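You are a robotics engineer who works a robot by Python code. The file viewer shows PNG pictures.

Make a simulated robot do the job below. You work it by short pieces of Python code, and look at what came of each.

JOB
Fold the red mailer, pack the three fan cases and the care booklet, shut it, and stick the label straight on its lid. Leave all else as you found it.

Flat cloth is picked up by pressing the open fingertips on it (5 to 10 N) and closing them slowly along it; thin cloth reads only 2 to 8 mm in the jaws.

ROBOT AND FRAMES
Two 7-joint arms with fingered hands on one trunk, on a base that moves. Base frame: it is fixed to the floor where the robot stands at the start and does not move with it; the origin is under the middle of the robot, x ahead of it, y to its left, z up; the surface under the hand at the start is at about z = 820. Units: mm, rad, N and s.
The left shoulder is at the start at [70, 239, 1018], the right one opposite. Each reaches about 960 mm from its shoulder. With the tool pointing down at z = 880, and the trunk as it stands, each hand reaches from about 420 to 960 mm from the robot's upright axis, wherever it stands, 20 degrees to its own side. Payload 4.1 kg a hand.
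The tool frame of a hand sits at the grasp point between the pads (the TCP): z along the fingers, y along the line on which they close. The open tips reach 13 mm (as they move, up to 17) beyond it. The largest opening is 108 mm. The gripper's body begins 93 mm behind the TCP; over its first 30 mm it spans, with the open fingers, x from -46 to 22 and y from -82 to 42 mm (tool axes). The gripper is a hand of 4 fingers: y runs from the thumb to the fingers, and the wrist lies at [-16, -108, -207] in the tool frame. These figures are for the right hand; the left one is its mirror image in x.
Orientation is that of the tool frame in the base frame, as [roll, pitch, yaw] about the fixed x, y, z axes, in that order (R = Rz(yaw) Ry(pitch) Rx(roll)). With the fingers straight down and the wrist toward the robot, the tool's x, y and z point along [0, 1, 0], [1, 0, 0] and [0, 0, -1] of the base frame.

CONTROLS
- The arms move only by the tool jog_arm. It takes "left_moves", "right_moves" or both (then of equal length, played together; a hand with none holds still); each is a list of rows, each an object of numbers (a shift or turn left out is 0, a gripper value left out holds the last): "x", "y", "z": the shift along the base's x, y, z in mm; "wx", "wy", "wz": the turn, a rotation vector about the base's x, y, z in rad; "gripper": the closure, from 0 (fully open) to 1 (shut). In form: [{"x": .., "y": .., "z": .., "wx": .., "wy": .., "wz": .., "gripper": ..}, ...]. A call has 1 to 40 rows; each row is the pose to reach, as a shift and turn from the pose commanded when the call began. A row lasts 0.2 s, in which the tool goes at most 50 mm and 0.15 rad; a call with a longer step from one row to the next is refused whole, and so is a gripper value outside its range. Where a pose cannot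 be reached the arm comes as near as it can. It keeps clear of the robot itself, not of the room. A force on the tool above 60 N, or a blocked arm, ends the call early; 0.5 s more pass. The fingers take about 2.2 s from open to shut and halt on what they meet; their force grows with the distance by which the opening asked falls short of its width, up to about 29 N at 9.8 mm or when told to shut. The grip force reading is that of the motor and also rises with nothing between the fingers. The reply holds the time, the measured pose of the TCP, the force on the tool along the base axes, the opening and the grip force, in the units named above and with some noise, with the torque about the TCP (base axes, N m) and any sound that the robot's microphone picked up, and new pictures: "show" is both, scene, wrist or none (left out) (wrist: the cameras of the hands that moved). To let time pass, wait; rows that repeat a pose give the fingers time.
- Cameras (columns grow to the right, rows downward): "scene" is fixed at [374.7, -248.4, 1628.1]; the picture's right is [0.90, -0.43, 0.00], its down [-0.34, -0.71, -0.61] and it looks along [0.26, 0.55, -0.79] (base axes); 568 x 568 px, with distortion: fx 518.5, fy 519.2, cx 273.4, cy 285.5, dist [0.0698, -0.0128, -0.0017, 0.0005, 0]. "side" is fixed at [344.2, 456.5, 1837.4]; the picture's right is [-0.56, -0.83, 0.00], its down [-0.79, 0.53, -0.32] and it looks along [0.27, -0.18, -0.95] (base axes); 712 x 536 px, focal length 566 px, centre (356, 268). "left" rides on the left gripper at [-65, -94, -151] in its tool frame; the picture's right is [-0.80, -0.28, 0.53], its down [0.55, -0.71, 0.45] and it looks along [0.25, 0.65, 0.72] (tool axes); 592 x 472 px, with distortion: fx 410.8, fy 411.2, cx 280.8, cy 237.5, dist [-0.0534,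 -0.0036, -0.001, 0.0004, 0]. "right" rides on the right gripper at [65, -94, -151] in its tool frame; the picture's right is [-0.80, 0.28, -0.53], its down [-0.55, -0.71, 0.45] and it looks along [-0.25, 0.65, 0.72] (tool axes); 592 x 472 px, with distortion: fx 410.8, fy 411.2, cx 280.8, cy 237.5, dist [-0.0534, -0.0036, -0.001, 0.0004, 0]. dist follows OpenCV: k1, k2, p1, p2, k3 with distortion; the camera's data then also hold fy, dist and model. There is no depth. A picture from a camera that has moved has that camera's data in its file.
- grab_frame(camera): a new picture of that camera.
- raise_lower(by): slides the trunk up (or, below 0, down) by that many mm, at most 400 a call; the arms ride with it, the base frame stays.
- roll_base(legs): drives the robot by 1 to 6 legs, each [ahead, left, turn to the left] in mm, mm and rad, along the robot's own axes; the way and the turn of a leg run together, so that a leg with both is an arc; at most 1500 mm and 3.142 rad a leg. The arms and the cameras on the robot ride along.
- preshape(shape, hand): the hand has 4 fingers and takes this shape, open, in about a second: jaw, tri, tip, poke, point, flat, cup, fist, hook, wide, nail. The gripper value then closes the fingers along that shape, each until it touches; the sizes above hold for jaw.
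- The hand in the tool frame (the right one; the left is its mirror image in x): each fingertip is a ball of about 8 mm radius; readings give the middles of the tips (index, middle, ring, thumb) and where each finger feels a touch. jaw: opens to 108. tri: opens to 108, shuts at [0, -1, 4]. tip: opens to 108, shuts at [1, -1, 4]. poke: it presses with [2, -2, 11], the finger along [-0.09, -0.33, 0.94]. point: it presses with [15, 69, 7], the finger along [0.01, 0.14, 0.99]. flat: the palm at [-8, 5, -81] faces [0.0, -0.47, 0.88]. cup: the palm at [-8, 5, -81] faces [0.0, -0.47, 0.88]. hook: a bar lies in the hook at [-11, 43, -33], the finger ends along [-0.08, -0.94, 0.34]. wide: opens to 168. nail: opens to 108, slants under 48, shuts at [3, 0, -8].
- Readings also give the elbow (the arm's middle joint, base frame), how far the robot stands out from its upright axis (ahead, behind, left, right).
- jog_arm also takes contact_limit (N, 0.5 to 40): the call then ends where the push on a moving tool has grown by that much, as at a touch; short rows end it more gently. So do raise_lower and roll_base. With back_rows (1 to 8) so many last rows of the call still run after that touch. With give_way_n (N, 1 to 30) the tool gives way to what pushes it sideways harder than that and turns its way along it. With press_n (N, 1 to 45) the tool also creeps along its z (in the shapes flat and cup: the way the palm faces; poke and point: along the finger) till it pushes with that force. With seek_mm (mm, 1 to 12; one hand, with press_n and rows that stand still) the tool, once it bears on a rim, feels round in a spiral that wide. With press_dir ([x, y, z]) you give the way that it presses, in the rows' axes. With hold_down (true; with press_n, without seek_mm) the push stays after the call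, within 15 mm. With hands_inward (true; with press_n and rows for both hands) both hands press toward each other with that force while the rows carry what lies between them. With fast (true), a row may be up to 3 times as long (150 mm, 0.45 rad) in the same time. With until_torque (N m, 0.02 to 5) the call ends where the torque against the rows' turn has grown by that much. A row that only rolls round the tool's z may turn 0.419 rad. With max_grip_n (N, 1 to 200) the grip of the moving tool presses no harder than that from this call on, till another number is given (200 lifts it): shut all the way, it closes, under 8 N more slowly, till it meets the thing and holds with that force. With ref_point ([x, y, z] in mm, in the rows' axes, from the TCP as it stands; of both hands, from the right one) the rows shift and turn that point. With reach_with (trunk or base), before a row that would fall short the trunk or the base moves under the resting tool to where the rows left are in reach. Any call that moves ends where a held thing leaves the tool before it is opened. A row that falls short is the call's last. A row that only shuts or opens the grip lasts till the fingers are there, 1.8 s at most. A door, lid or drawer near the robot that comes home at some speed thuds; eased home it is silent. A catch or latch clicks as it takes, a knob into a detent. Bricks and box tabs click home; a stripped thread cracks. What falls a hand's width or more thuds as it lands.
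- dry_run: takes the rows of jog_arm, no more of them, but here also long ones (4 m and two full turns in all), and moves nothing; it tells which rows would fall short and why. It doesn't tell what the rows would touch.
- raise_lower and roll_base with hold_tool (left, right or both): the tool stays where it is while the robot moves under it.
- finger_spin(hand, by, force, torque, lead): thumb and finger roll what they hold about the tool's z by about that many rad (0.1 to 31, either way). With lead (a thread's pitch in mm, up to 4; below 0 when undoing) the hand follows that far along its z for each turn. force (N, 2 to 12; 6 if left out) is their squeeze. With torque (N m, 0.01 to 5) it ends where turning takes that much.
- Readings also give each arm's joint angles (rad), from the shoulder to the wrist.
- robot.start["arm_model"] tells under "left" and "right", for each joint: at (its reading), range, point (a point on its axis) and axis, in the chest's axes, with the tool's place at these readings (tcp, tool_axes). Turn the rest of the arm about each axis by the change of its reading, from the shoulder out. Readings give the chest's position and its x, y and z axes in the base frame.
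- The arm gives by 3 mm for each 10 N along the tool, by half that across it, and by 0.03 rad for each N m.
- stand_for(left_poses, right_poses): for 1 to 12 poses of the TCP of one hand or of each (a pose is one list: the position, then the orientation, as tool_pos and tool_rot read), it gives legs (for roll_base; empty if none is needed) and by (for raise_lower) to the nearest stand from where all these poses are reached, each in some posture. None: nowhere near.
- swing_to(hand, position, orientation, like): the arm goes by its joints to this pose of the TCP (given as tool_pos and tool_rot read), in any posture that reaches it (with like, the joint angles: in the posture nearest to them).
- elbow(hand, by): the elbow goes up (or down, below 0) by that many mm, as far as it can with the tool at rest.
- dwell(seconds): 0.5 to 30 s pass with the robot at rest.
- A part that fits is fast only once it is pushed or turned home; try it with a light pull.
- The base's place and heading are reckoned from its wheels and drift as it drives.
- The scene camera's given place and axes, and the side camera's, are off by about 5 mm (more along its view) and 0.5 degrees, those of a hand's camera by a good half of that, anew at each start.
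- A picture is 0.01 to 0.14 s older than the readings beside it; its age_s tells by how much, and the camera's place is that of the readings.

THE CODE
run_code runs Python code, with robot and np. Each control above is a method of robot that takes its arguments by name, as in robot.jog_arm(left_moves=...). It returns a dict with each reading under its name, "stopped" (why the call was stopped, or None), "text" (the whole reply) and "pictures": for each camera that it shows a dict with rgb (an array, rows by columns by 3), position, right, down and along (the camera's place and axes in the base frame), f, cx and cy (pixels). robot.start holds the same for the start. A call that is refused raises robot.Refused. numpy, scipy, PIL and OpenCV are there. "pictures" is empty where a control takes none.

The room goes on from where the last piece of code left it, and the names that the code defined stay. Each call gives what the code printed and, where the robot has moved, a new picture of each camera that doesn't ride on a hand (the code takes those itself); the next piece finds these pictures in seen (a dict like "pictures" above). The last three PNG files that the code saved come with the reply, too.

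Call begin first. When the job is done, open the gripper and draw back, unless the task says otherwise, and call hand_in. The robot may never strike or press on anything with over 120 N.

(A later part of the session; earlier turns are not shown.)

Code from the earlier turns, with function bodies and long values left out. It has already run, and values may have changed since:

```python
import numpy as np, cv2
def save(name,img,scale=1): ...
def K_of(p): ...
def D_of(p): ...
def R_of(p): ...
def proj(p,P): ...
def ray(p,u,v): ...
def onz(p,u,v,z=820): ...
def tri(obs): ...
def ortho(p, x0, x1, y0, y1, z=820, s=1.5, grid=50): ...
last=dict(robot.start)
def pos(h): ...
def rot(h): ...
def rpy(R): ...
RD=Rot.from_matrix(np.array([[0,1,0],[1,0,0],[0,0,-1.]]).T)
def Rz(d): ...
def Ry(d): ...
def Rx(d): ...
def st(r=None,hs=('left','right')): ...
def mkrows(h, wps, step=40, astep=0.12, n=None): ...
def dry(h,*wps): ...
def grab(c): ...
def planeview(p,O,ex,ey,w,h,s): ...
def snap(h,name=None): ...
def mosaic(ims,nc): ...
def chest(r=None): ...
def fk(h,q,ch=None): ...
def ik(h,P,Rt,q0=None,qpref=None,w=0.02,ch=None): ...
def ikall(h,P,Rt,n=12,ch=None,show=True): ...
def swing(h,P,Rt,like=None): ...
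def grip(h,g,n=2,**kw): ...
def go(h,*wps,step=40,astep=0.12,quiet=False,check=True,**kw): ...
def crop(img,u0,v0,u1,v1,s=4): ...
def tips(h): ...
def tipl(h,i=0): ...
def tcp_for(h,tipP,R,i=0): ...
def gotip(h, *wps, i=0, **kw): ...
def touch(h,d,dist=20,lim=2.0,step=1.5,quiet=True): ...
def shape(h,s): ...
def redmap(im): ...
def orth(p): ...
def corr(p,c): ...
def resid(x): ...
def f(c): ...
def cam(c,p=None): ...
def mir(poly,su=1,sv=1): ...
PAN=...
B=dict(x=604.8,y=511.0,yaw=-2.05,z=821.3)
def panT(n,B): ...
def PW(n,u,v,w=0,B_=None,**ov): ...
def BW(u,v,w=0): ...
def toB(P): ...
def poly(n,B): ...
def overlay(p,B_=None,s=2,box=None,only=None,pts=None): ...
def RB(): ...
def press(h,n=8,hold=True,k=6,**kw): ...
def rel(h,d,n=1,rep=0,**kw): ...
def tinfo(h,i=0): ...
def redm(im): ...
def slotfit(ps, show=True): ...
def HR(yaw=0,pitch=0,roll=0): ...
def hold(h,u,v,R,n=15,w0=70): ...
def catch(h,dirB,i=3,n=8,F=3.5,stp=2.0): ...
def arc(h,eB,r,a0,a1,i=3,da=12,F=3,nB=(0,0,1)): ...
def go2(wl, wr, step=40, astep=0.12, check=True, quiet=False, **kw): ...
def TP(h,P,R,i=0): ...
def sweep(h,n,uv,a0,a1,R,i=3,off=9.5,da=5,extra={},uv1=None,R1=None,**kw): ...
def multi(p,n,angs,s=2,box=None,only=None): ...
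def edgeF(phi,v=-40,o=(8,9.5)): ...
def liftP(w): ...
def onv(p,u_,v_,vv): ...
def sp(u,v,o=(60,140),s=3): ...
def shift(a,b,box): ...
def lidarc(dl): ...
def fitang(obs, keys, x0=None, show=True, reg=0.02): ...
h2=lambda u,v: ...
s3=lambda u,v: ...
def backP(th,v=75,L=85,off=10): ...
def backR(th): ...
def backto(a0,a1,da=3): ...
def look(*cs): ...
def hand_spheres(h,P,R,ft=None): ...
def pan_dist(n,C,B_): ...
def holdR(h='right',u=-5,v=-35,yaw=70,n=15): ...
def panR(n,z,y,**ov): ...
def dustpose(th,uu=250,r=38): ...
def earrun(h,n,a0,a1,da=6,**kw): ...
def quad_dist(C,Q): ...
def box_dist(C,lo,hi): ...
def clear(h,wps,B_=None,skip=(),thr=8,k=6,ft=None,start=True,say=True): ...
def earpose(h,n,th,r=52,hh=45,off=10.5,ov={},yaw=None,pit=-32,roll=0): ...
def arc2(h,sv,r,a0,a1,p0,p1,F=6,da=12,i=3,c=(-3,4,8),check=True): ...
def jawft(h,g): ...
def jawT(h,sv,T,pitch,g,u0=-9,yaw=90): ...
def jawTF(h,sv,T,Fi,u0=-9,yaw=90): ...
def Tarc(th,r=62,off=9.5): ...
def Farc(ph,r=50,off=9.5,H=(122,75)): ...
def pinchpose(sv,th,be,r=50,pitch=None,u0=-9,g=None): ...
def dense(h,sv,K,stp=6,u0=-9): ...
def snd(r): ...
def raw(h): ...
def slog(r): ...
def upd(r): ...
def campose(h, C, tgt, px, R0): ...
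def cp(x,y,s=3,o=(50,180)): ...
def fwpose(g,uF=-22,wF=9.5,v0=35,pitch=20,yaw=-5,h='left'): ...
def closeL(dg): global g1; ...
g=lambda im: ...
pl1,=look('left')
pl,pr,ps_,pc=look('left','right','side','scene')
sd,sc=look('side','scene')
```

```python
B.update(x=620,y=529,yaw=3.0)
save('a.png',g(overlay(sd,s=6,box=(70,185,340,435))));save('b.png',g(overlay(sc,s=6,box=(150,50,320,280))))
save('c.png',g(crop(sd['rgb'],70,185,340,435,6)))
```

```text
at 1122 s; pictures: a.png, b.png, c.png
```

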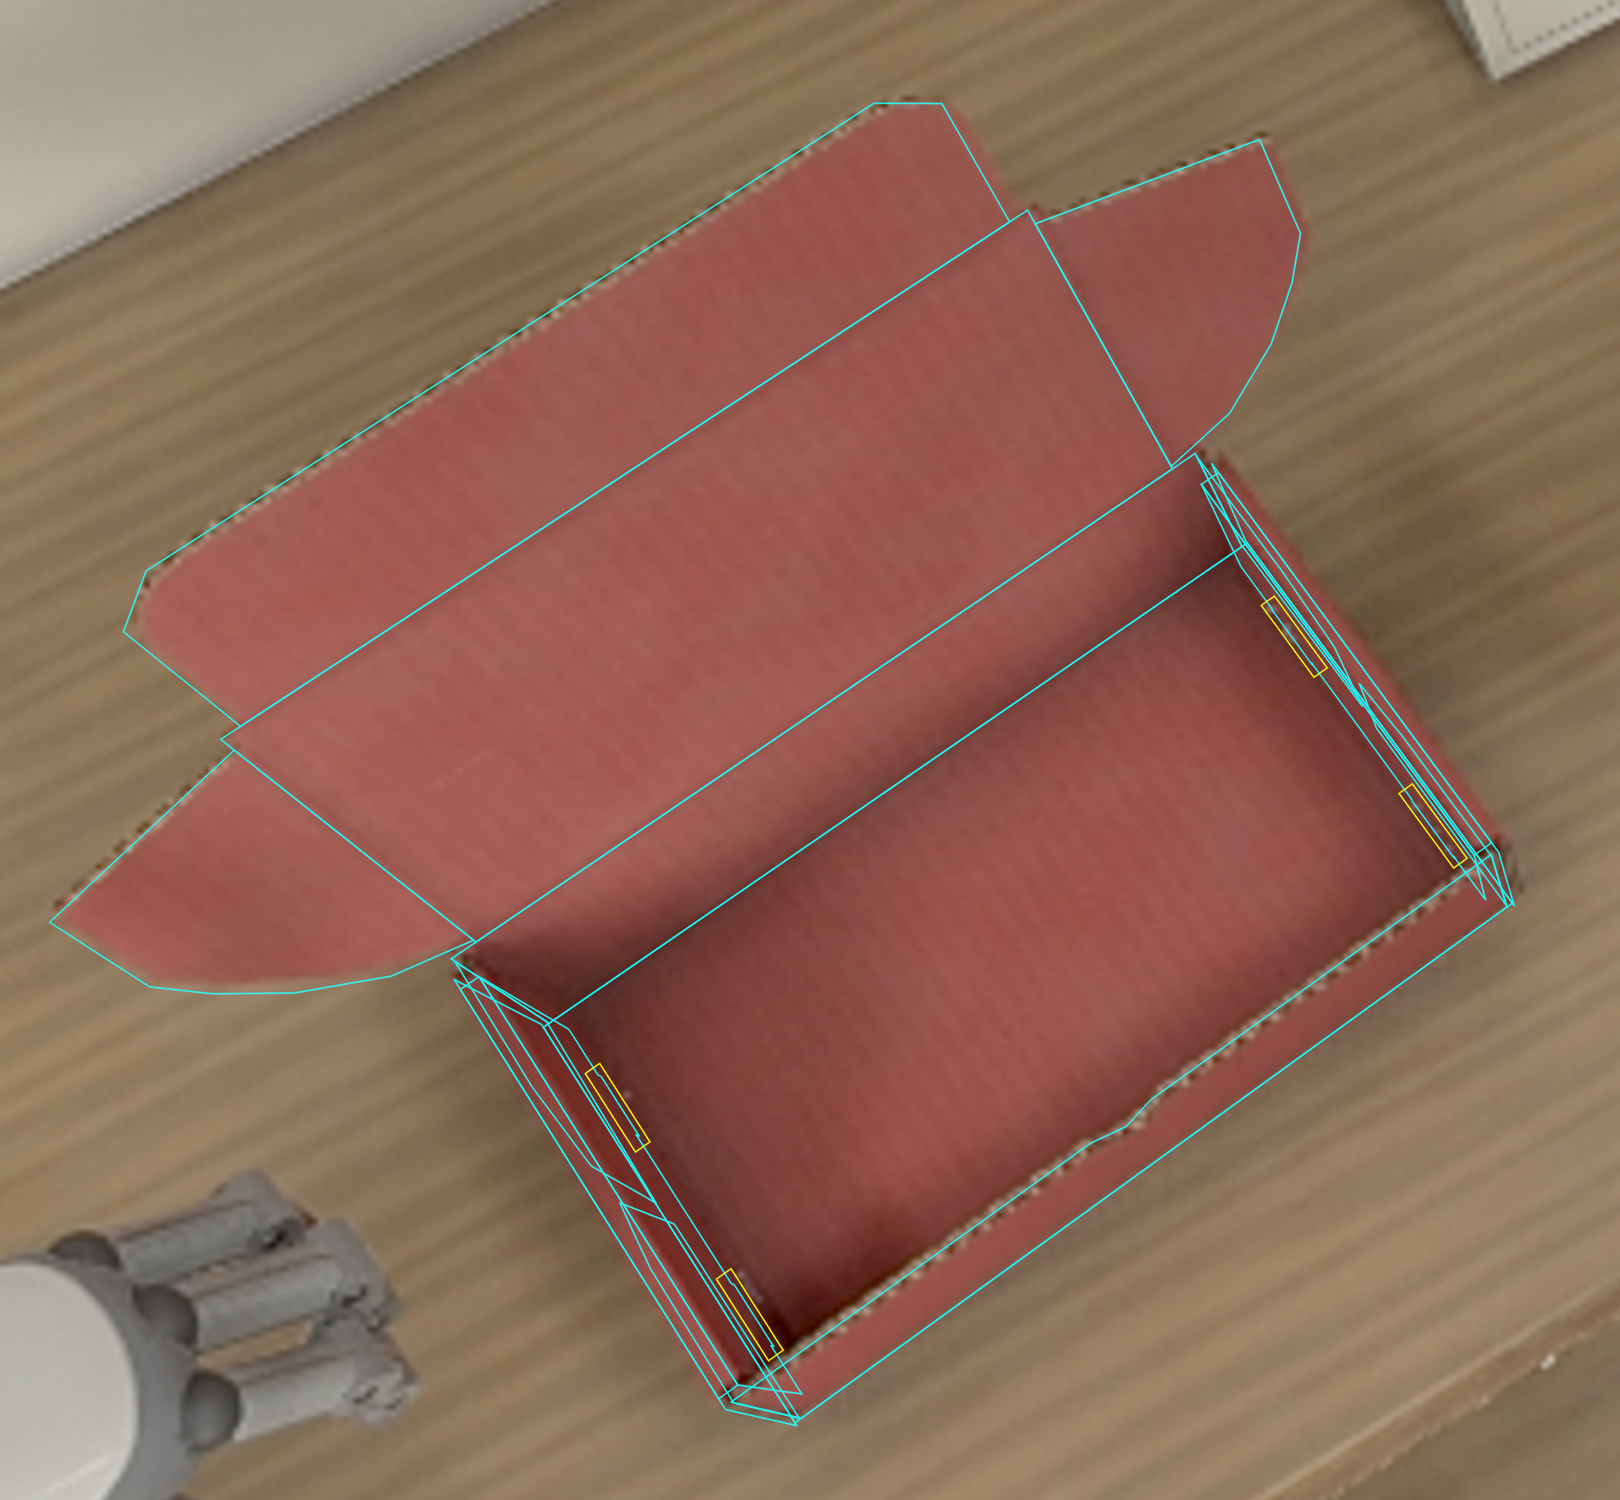

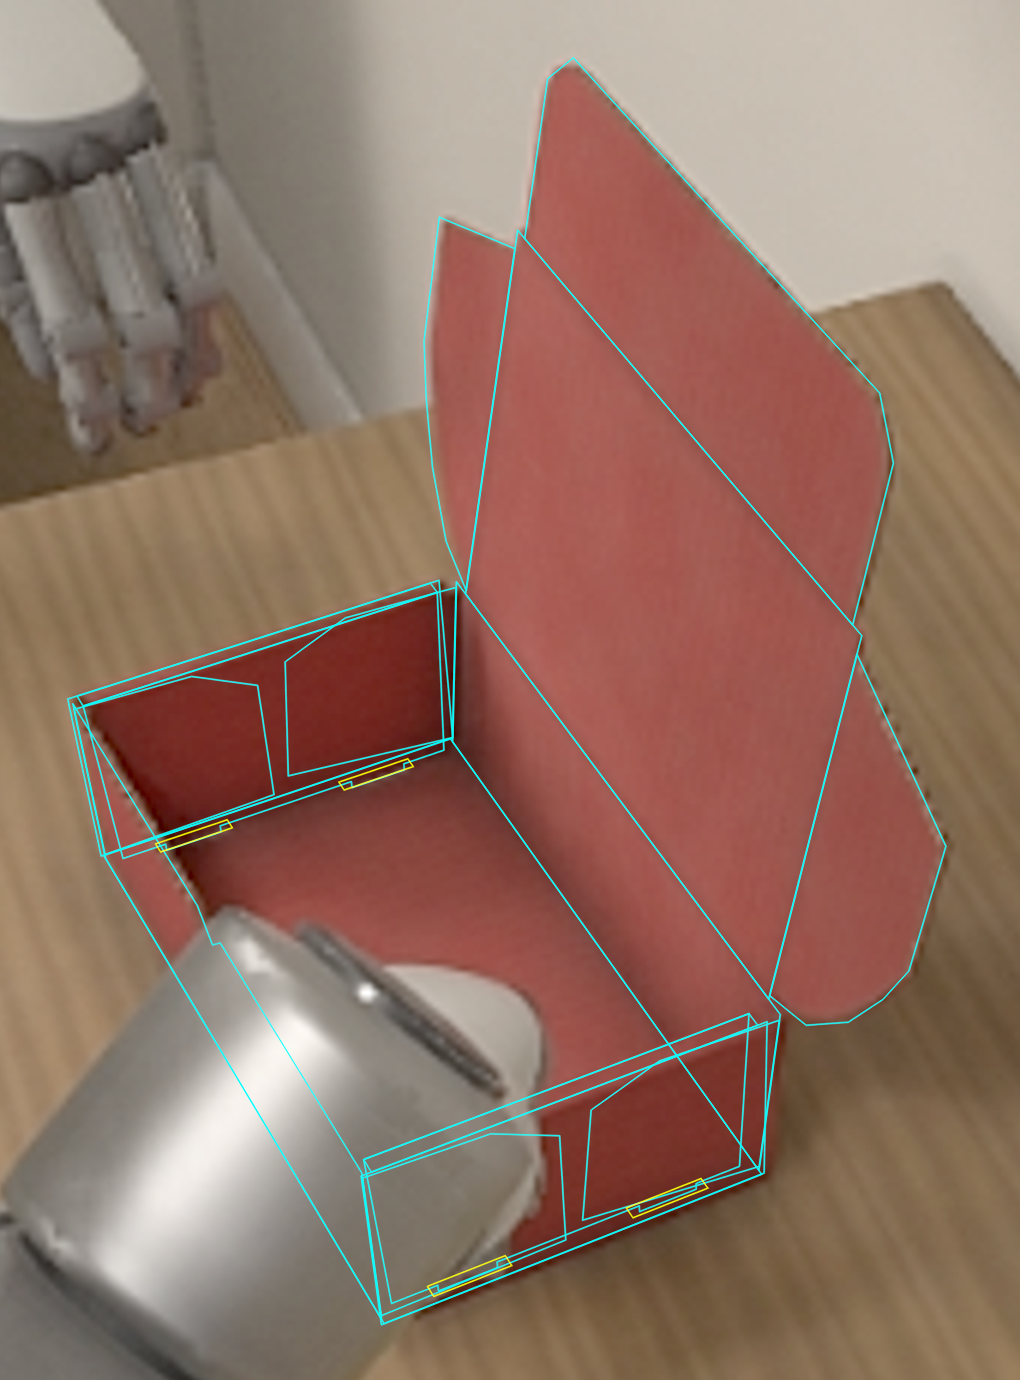

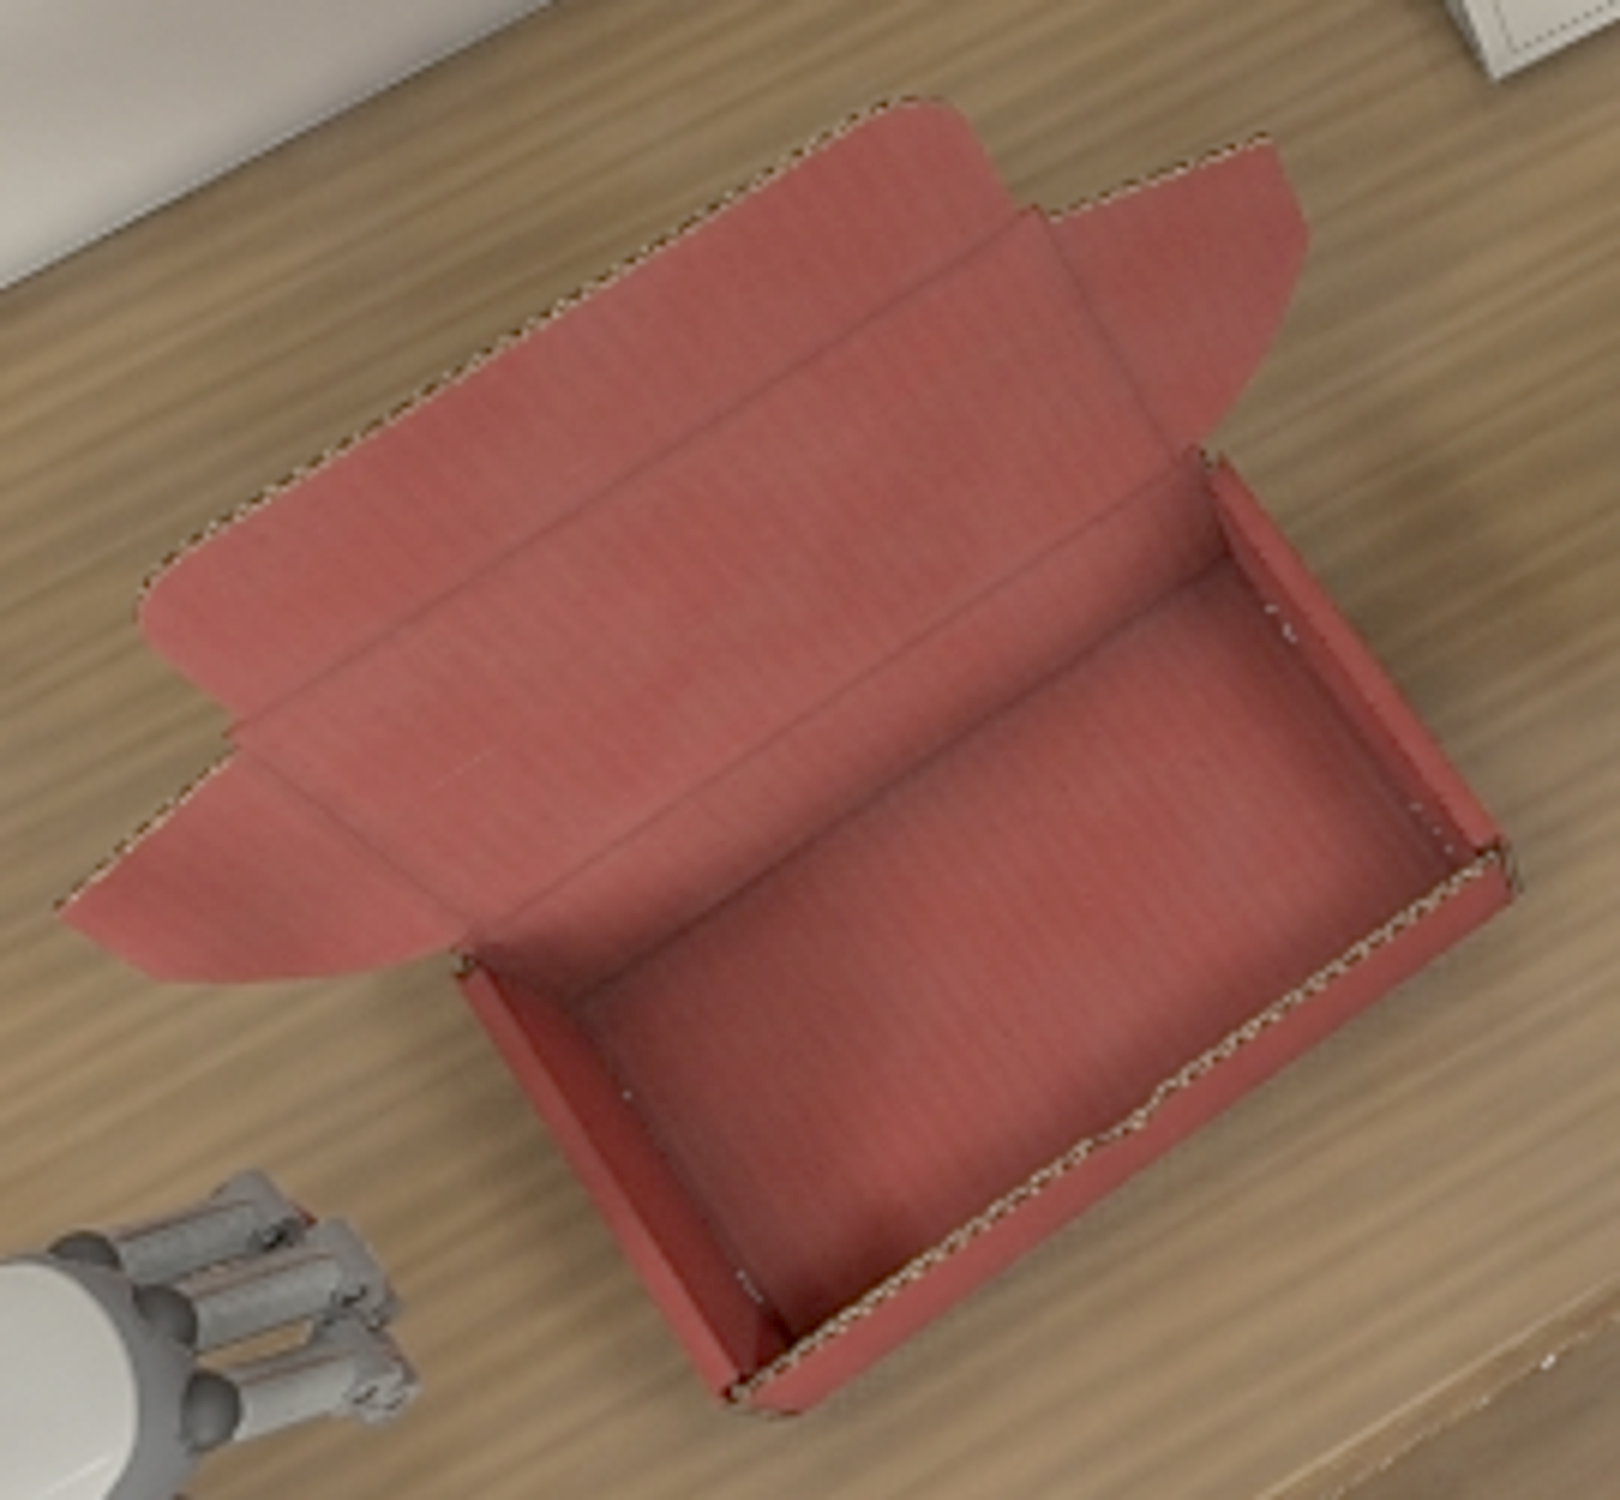

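```python
B.update(x=621.5,y=527,yaw=2.8)
st()
print(last['right_joint angles'], last['right_elbow'] if 'right_elbow' in last else [k for k in last])
for P in [(600,30,1000),(560,30,840),(695,15,840),BW(12,0,15),BW(12,0,200)]:
    print(np.round(P));ikall('right',np.array(P,float),RD)
```

```text
t 1122.3 stopped: None sound: [('heard', 'click, click')]
  left [585.6 741.2 956.9] [171.9  -0.2   9.3] F [-0.2, -0.3, 0.0] gap 43.2 gf 0.0
  right [519.2 264.8 988.2] [176.    0.2 149.5] F [-0.1, -1.0, -0.8] gap 103.8 gf 0.0
[1.951, 1.555, -2.583, 2.464, 0.391, -0.136, 0.944] [298.5, -68.6, 1390.7]
[ 600   30 1000]
right [ 0.01  1.5  -0.13  2.24  0.99 -1.03  0.81] elbow [ 177. -122. 1200.] wrist [ 492.   14. 1207.]
right [1.7  0.03 2.19 2.26 2.32 1.6  1.09] elbow [ 543.  348. 1260.] wrist [ 492.   14. 1207.]
right [ 0.82  1.81 -1.07  1.9  -1.71  0.64 -2.64] elbow [ 208. -110. 1327.] wrist [ 492.   14. 1207.]
right [ 1.75  0.09  2.01  1.93 -0.98 -1.52 -1.74] elbow [ 545.  332. 1291.] wrist [ 492.   14. 1207.]
right [-0.78  2.19  0.28  1.81 -1.46  0.32 -2.67] elbow [ 241.  -64. 1409.] wrist [ 492.   14. 1207.]
right [ 0.35  1.75 -0.52  1.88 -1.74  0.74 -2.67] elbow [ 200. -116. 1295.] wrist [ 492.   14. 1207.]
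right [ 0.14  0.88  0.2   2.23  0.84 -1.65  0.41] elbow [ 224.  -38. 1000.] wrist [ 492.   14. 1207.]
[560  30 840]
right [-0.18  1.09 -0.18  2.15  0.62 -1.    0.64] elbow [ 123.  -78. 1048.] wrist [ 452.   14. 1047.]
right [ 0.69  1.67 -1.57  2.08  0.04 -0.47  1.72] elbow [ 228. -116. 1264.] wrist [ 452.   14. 1047.]
right [ 1.37 -0.04  2.37  2.14  2.71  1.6   1.02] elbow [ 525.  337. 1126.] wrist [ 452.   14. 1047.]
right [ 1.34 -0.04  2.01  1.95 -0.57 -1.6  -1.75] elbow [ 526.  331. 1124.] wrist [ 452.   14. 1047.]
right [ 0.57  1.65 -1.11  1.9  -2.25  0.48 -2.24] elbow [ 229. -116. 1258.] wrist [ 452.   14. 1047.]
right [-0.15  0.8   0.02  2.15  0.61 -1.24  0.36] elbow [122. -17. 965.] wrist [ 452.   14. 1047.]
right [ 0.08  0.22  0.44  2.13  0.39 -1.66 -0.23] elbow [208. 165. 864.] wrist [ 452.   14. 1047.]
right [ 0.05  1.49 -0.45  1.87 -2.14  0.64 -2.55] elbow [ 182. -121. 1189.] wrist [ 452.   14. 1047.]
right [-0.14  1.31 -0.38  2.14  0.55 -0.82  0.89] elbow [ 142. -108. 1120.] wrist [ 452.   14. 1047.]
[695  15 840]
right [ 0.31  1.17 -0.57  1.78  0.76 -0.87  0.67] elbow [ 256.  -80. 1085.] wrist [ 587.   -1. 1047.]
right [ 1.26  1.42 -2.08  1.7   0.23 -0.28  1.77] elbow [ 344.  -76. 1272.] wrist [ 587.   -1. 1047.]
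right [ 1.31 -0.04  2.14  1.76  2.64  1.38  1.37] elbow [ 521.  327. 1110.] wrist [ 587.   -1. 1047.]
right [ 0.62  0.02  0.82  1.65  0.01 -1.6  -0.65] elbow [395. 252. 932.] wrist [ 587.   -1. 1047.]
right [ 0.92  1.42 -1.4   1.45 -1.79  0.43 -2.7 ] elbow [ 322.  -88. 1227.] wrist [ 587.   -1. 1047.]
right [ 0.22  0.85 -0.17  1.76  0.68 -1.16  0.35] elbow [251. -21. 988.] wrist [ 587.   -1. 1047.]
right [ 0.38  0.26  0.43  1.7   0.3  -1.53 -0.27] elbow [324. 159. 903.] wrist [ 587.   -1. 1047.]
right [ 1.3  -0.02  1.84  1.53 -0.6  -1.36 -1.4 ] elbow [ 525.  320. 1118.] wrist [ 587.   -1. 1047.]
[633. 528. 836.]
right [ 1.49  0.46 -1.99  1.98  0.57 -1.26  2.24] elbow [ 548.  219. 1219.] wrist [ 525.  511. 1043.]
right [ 1.06  0.47 -1.54  1.95  0.4  -1.54  1.8 ] elbow [ 500.  173. 1075.] wrist [ 525.  511. 1043.]
right [ 1.59  0.4  -1.83  1.71 -2.32  1.16 -1.19] elbow [ 552.  255. 1255.] wrist [ 525.  511. 1043.]
right [ 0.5   0.11 -0.91  1.83 -0.1  -1.69  1.03] elbow [351. 259. 902.] wrist [ 525.  511. 1043.]
right [ 0.73  0.32 -1.18  1.9   0.16 -1.67  1.4 ] elbow [425. 197. 965.] wrist [ 525.  511. 1043.]
right [ 0.39 -0.04 -0.77  1.8  -0.25 -1.66  0.83] elbow [311. 306. 885.] wrist [ 525.  511. 1043.]
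[ 633.  528. 1021.]
right [ 1.96  0.61 -1.96  2.2   0.96 -1.15  2.21] elbow [ 516.  222. 1412.] wrist [ 525.  511. 1228.]
right [ 1.64  0.64 -1.62  2.2   0.91 -1.46  2.01] elbow [ 538.  178. 1306.] wrist [ 525.  511. 1228.]
right [ 1.89  0.6  -1.7   1.84 -1.97  1.21 -1.37] elbow [ 525.  221. 1390.] wrist [ 525.  511. 1228.]
right [ 1.44  0.6  -1.41  2.19  0.84 -1.65  1.87] elbow [ 540.  169. 1233.] wrist [ 525.  511. 1228.]
at 1122 s; pictures: none, as the robot has not moved
```

```python
shape('right','jaw')
wp=[((540,150,1000),Rz(30)*RD),((560,40,980),RD)]
clear('right',wp)
go('right',*wp);print(last['right_joint angles'],last['right_elbow'])
t1,sd,sc=look('right','side','scene')
save('a.png',t1['rgb'],2)
```

```text
clear right {}
t 1127.2 stopped: None sound: []
  right [560.1  42.1 980. ] [179.6   0.3  90.1] F [-0.3, -0.1, 0.0] gap 104.9 gf 0.1
[1.763, 1.909, -2.374, 2.342, 0.539, -0.574, 1.325] [177.0, -107.7, 1350.3]
at 1128 s; pictures: scene, side, a.png
```

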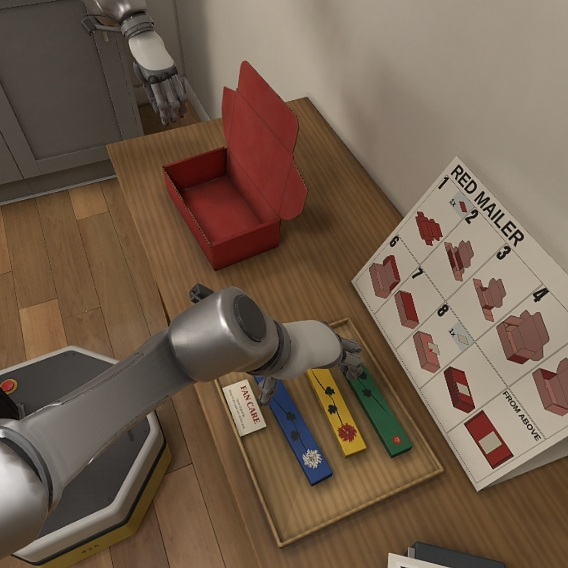

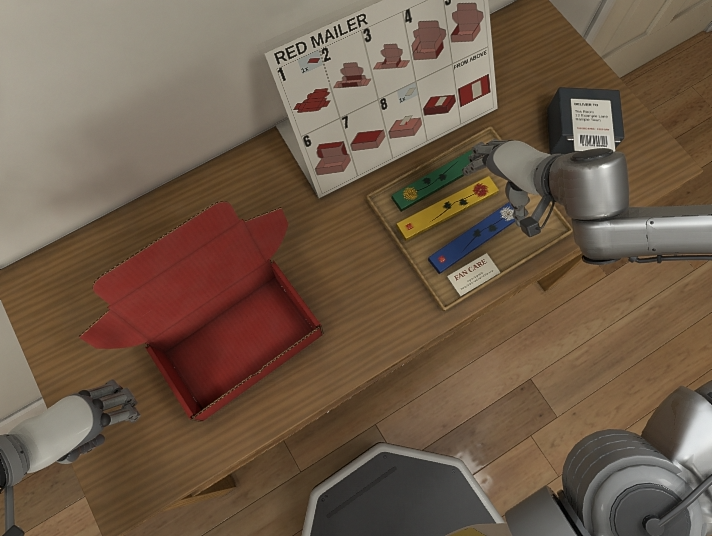

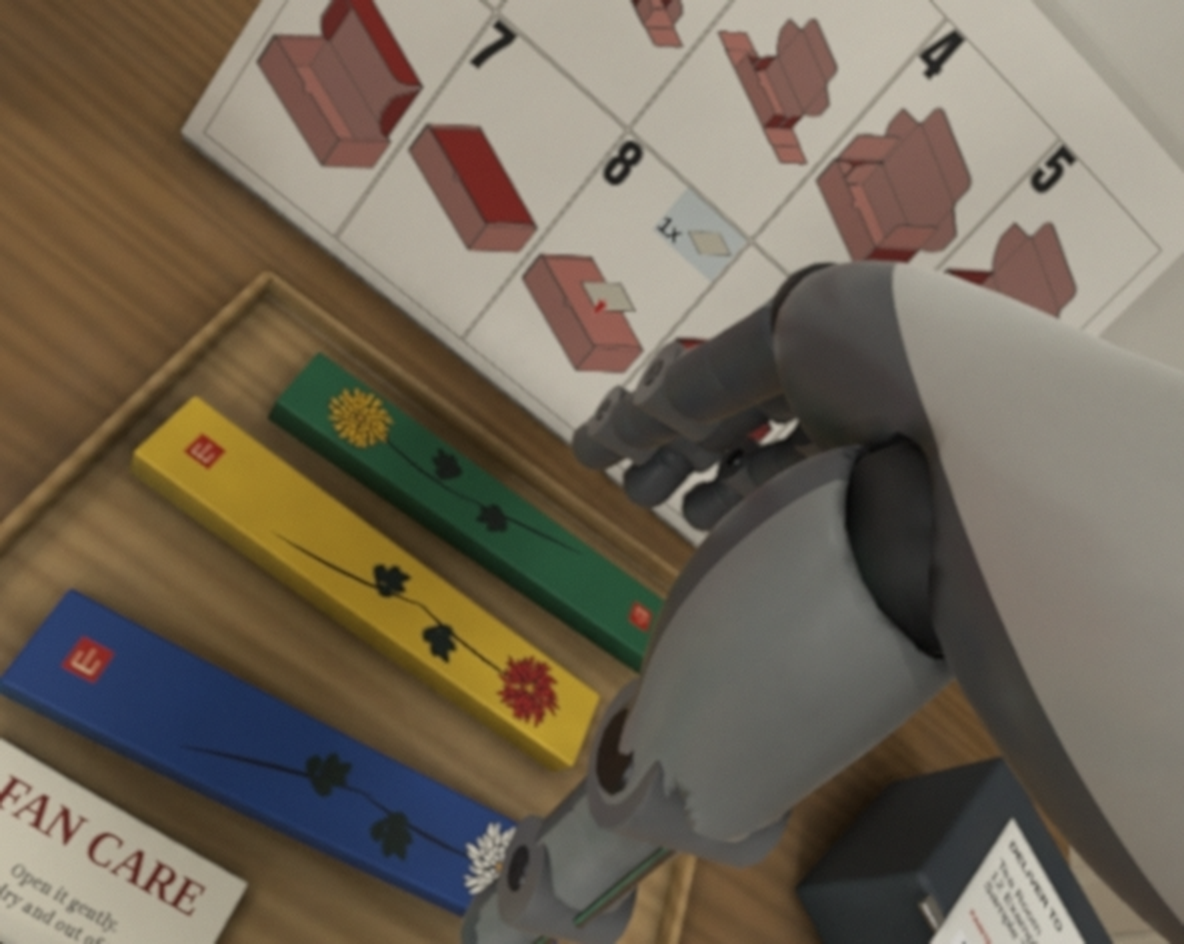

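```python
R2=Ry(20)*RD
wp=[((480,-10,960),R2)]
clear('right',wp);go('right',*wp)
t2,=look('right')
wp=[((440,40,900),RD)]
clear('right',wp);dry('right',*wp)
save('a.png',t2['rgb'],2)
```

```text
clear right {}
t 1128.9 stopped: None sound: []
  right [479.1  -9.1 959.8] [-160.1   -0.3   90.1] F [0.3, 0.6, -0.2] gap 104.9 gf 0.0
clear right {}
every row is in reach
right fingertips at the last pose, as now bent (base frame): [[502.0, 47.0, 897.0], [503.0, 28.0, 896.0], [503.0, 10.0, 900.0], [380.0, 31.0, 899.0]]
at 1129 s; pictures: scene, side, a.png
```

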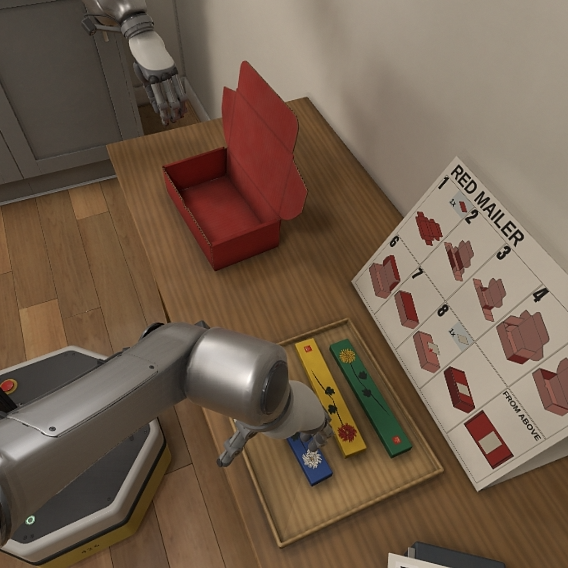

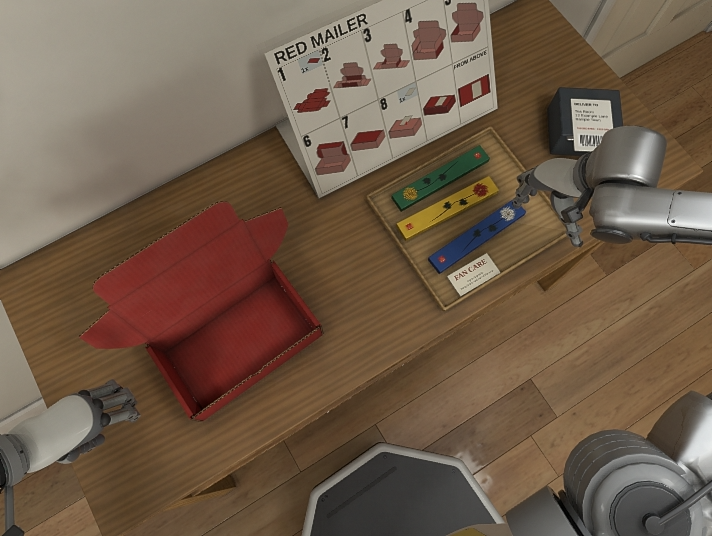

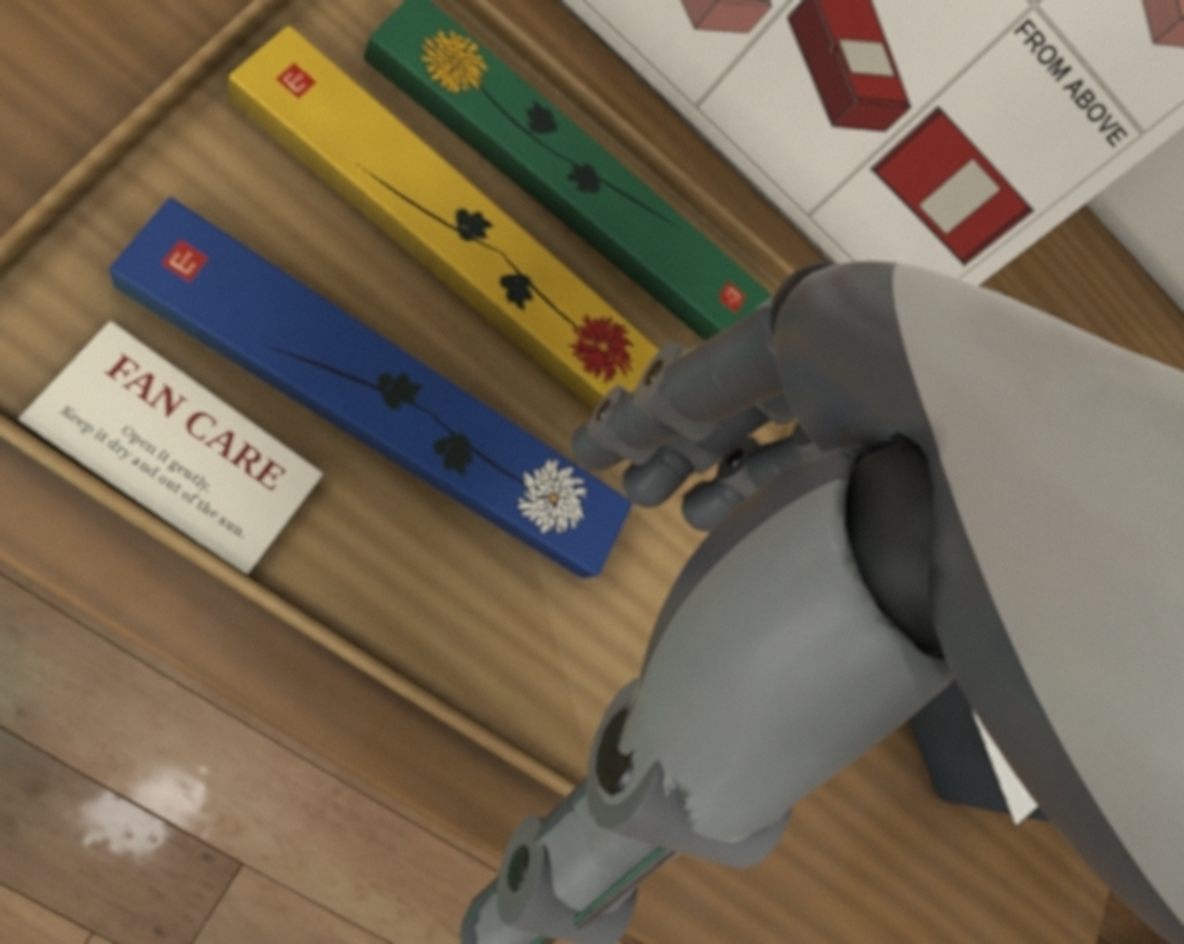

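```python
R3=Rz(-45)*Ry(5)*RD
wp=[((530,100,910),R3)]
clear('right',wp);dry('right',*wp)
go('right',((500,50,960),Rz(-20)*Ry(10)*RD),*wp);print(last['right_joint angles'])
t3,sd3,sc3=look('right','side','scene')
save('a.png',t3['rgb'],3);save('b.png',t2['rgb'],3);save('c.png',t1['rgb'],3)
```

```text
clear right {}
every row is in reach
right fingertips at the last pose, as now bent (base frame): [[580.0, 62.0, 901.0], [567.0, 48.0, 901.0], [555.0, 35.0, 905.0], [483.0, 136.0, 914.0]]
t 1131.5 stopped: None sound: []
  right [531.   97.7 908.9] [-175.1   -0.5   44.7] F [-0.3, -0.2, 0.1] gap 104.9 gf 0.1
[1.395, 1.573, -2.129, 2.485, 0.497, -1.25, 2.351]
at 1132 s; pictures: scene, side, a.png, b.png, c.png
```

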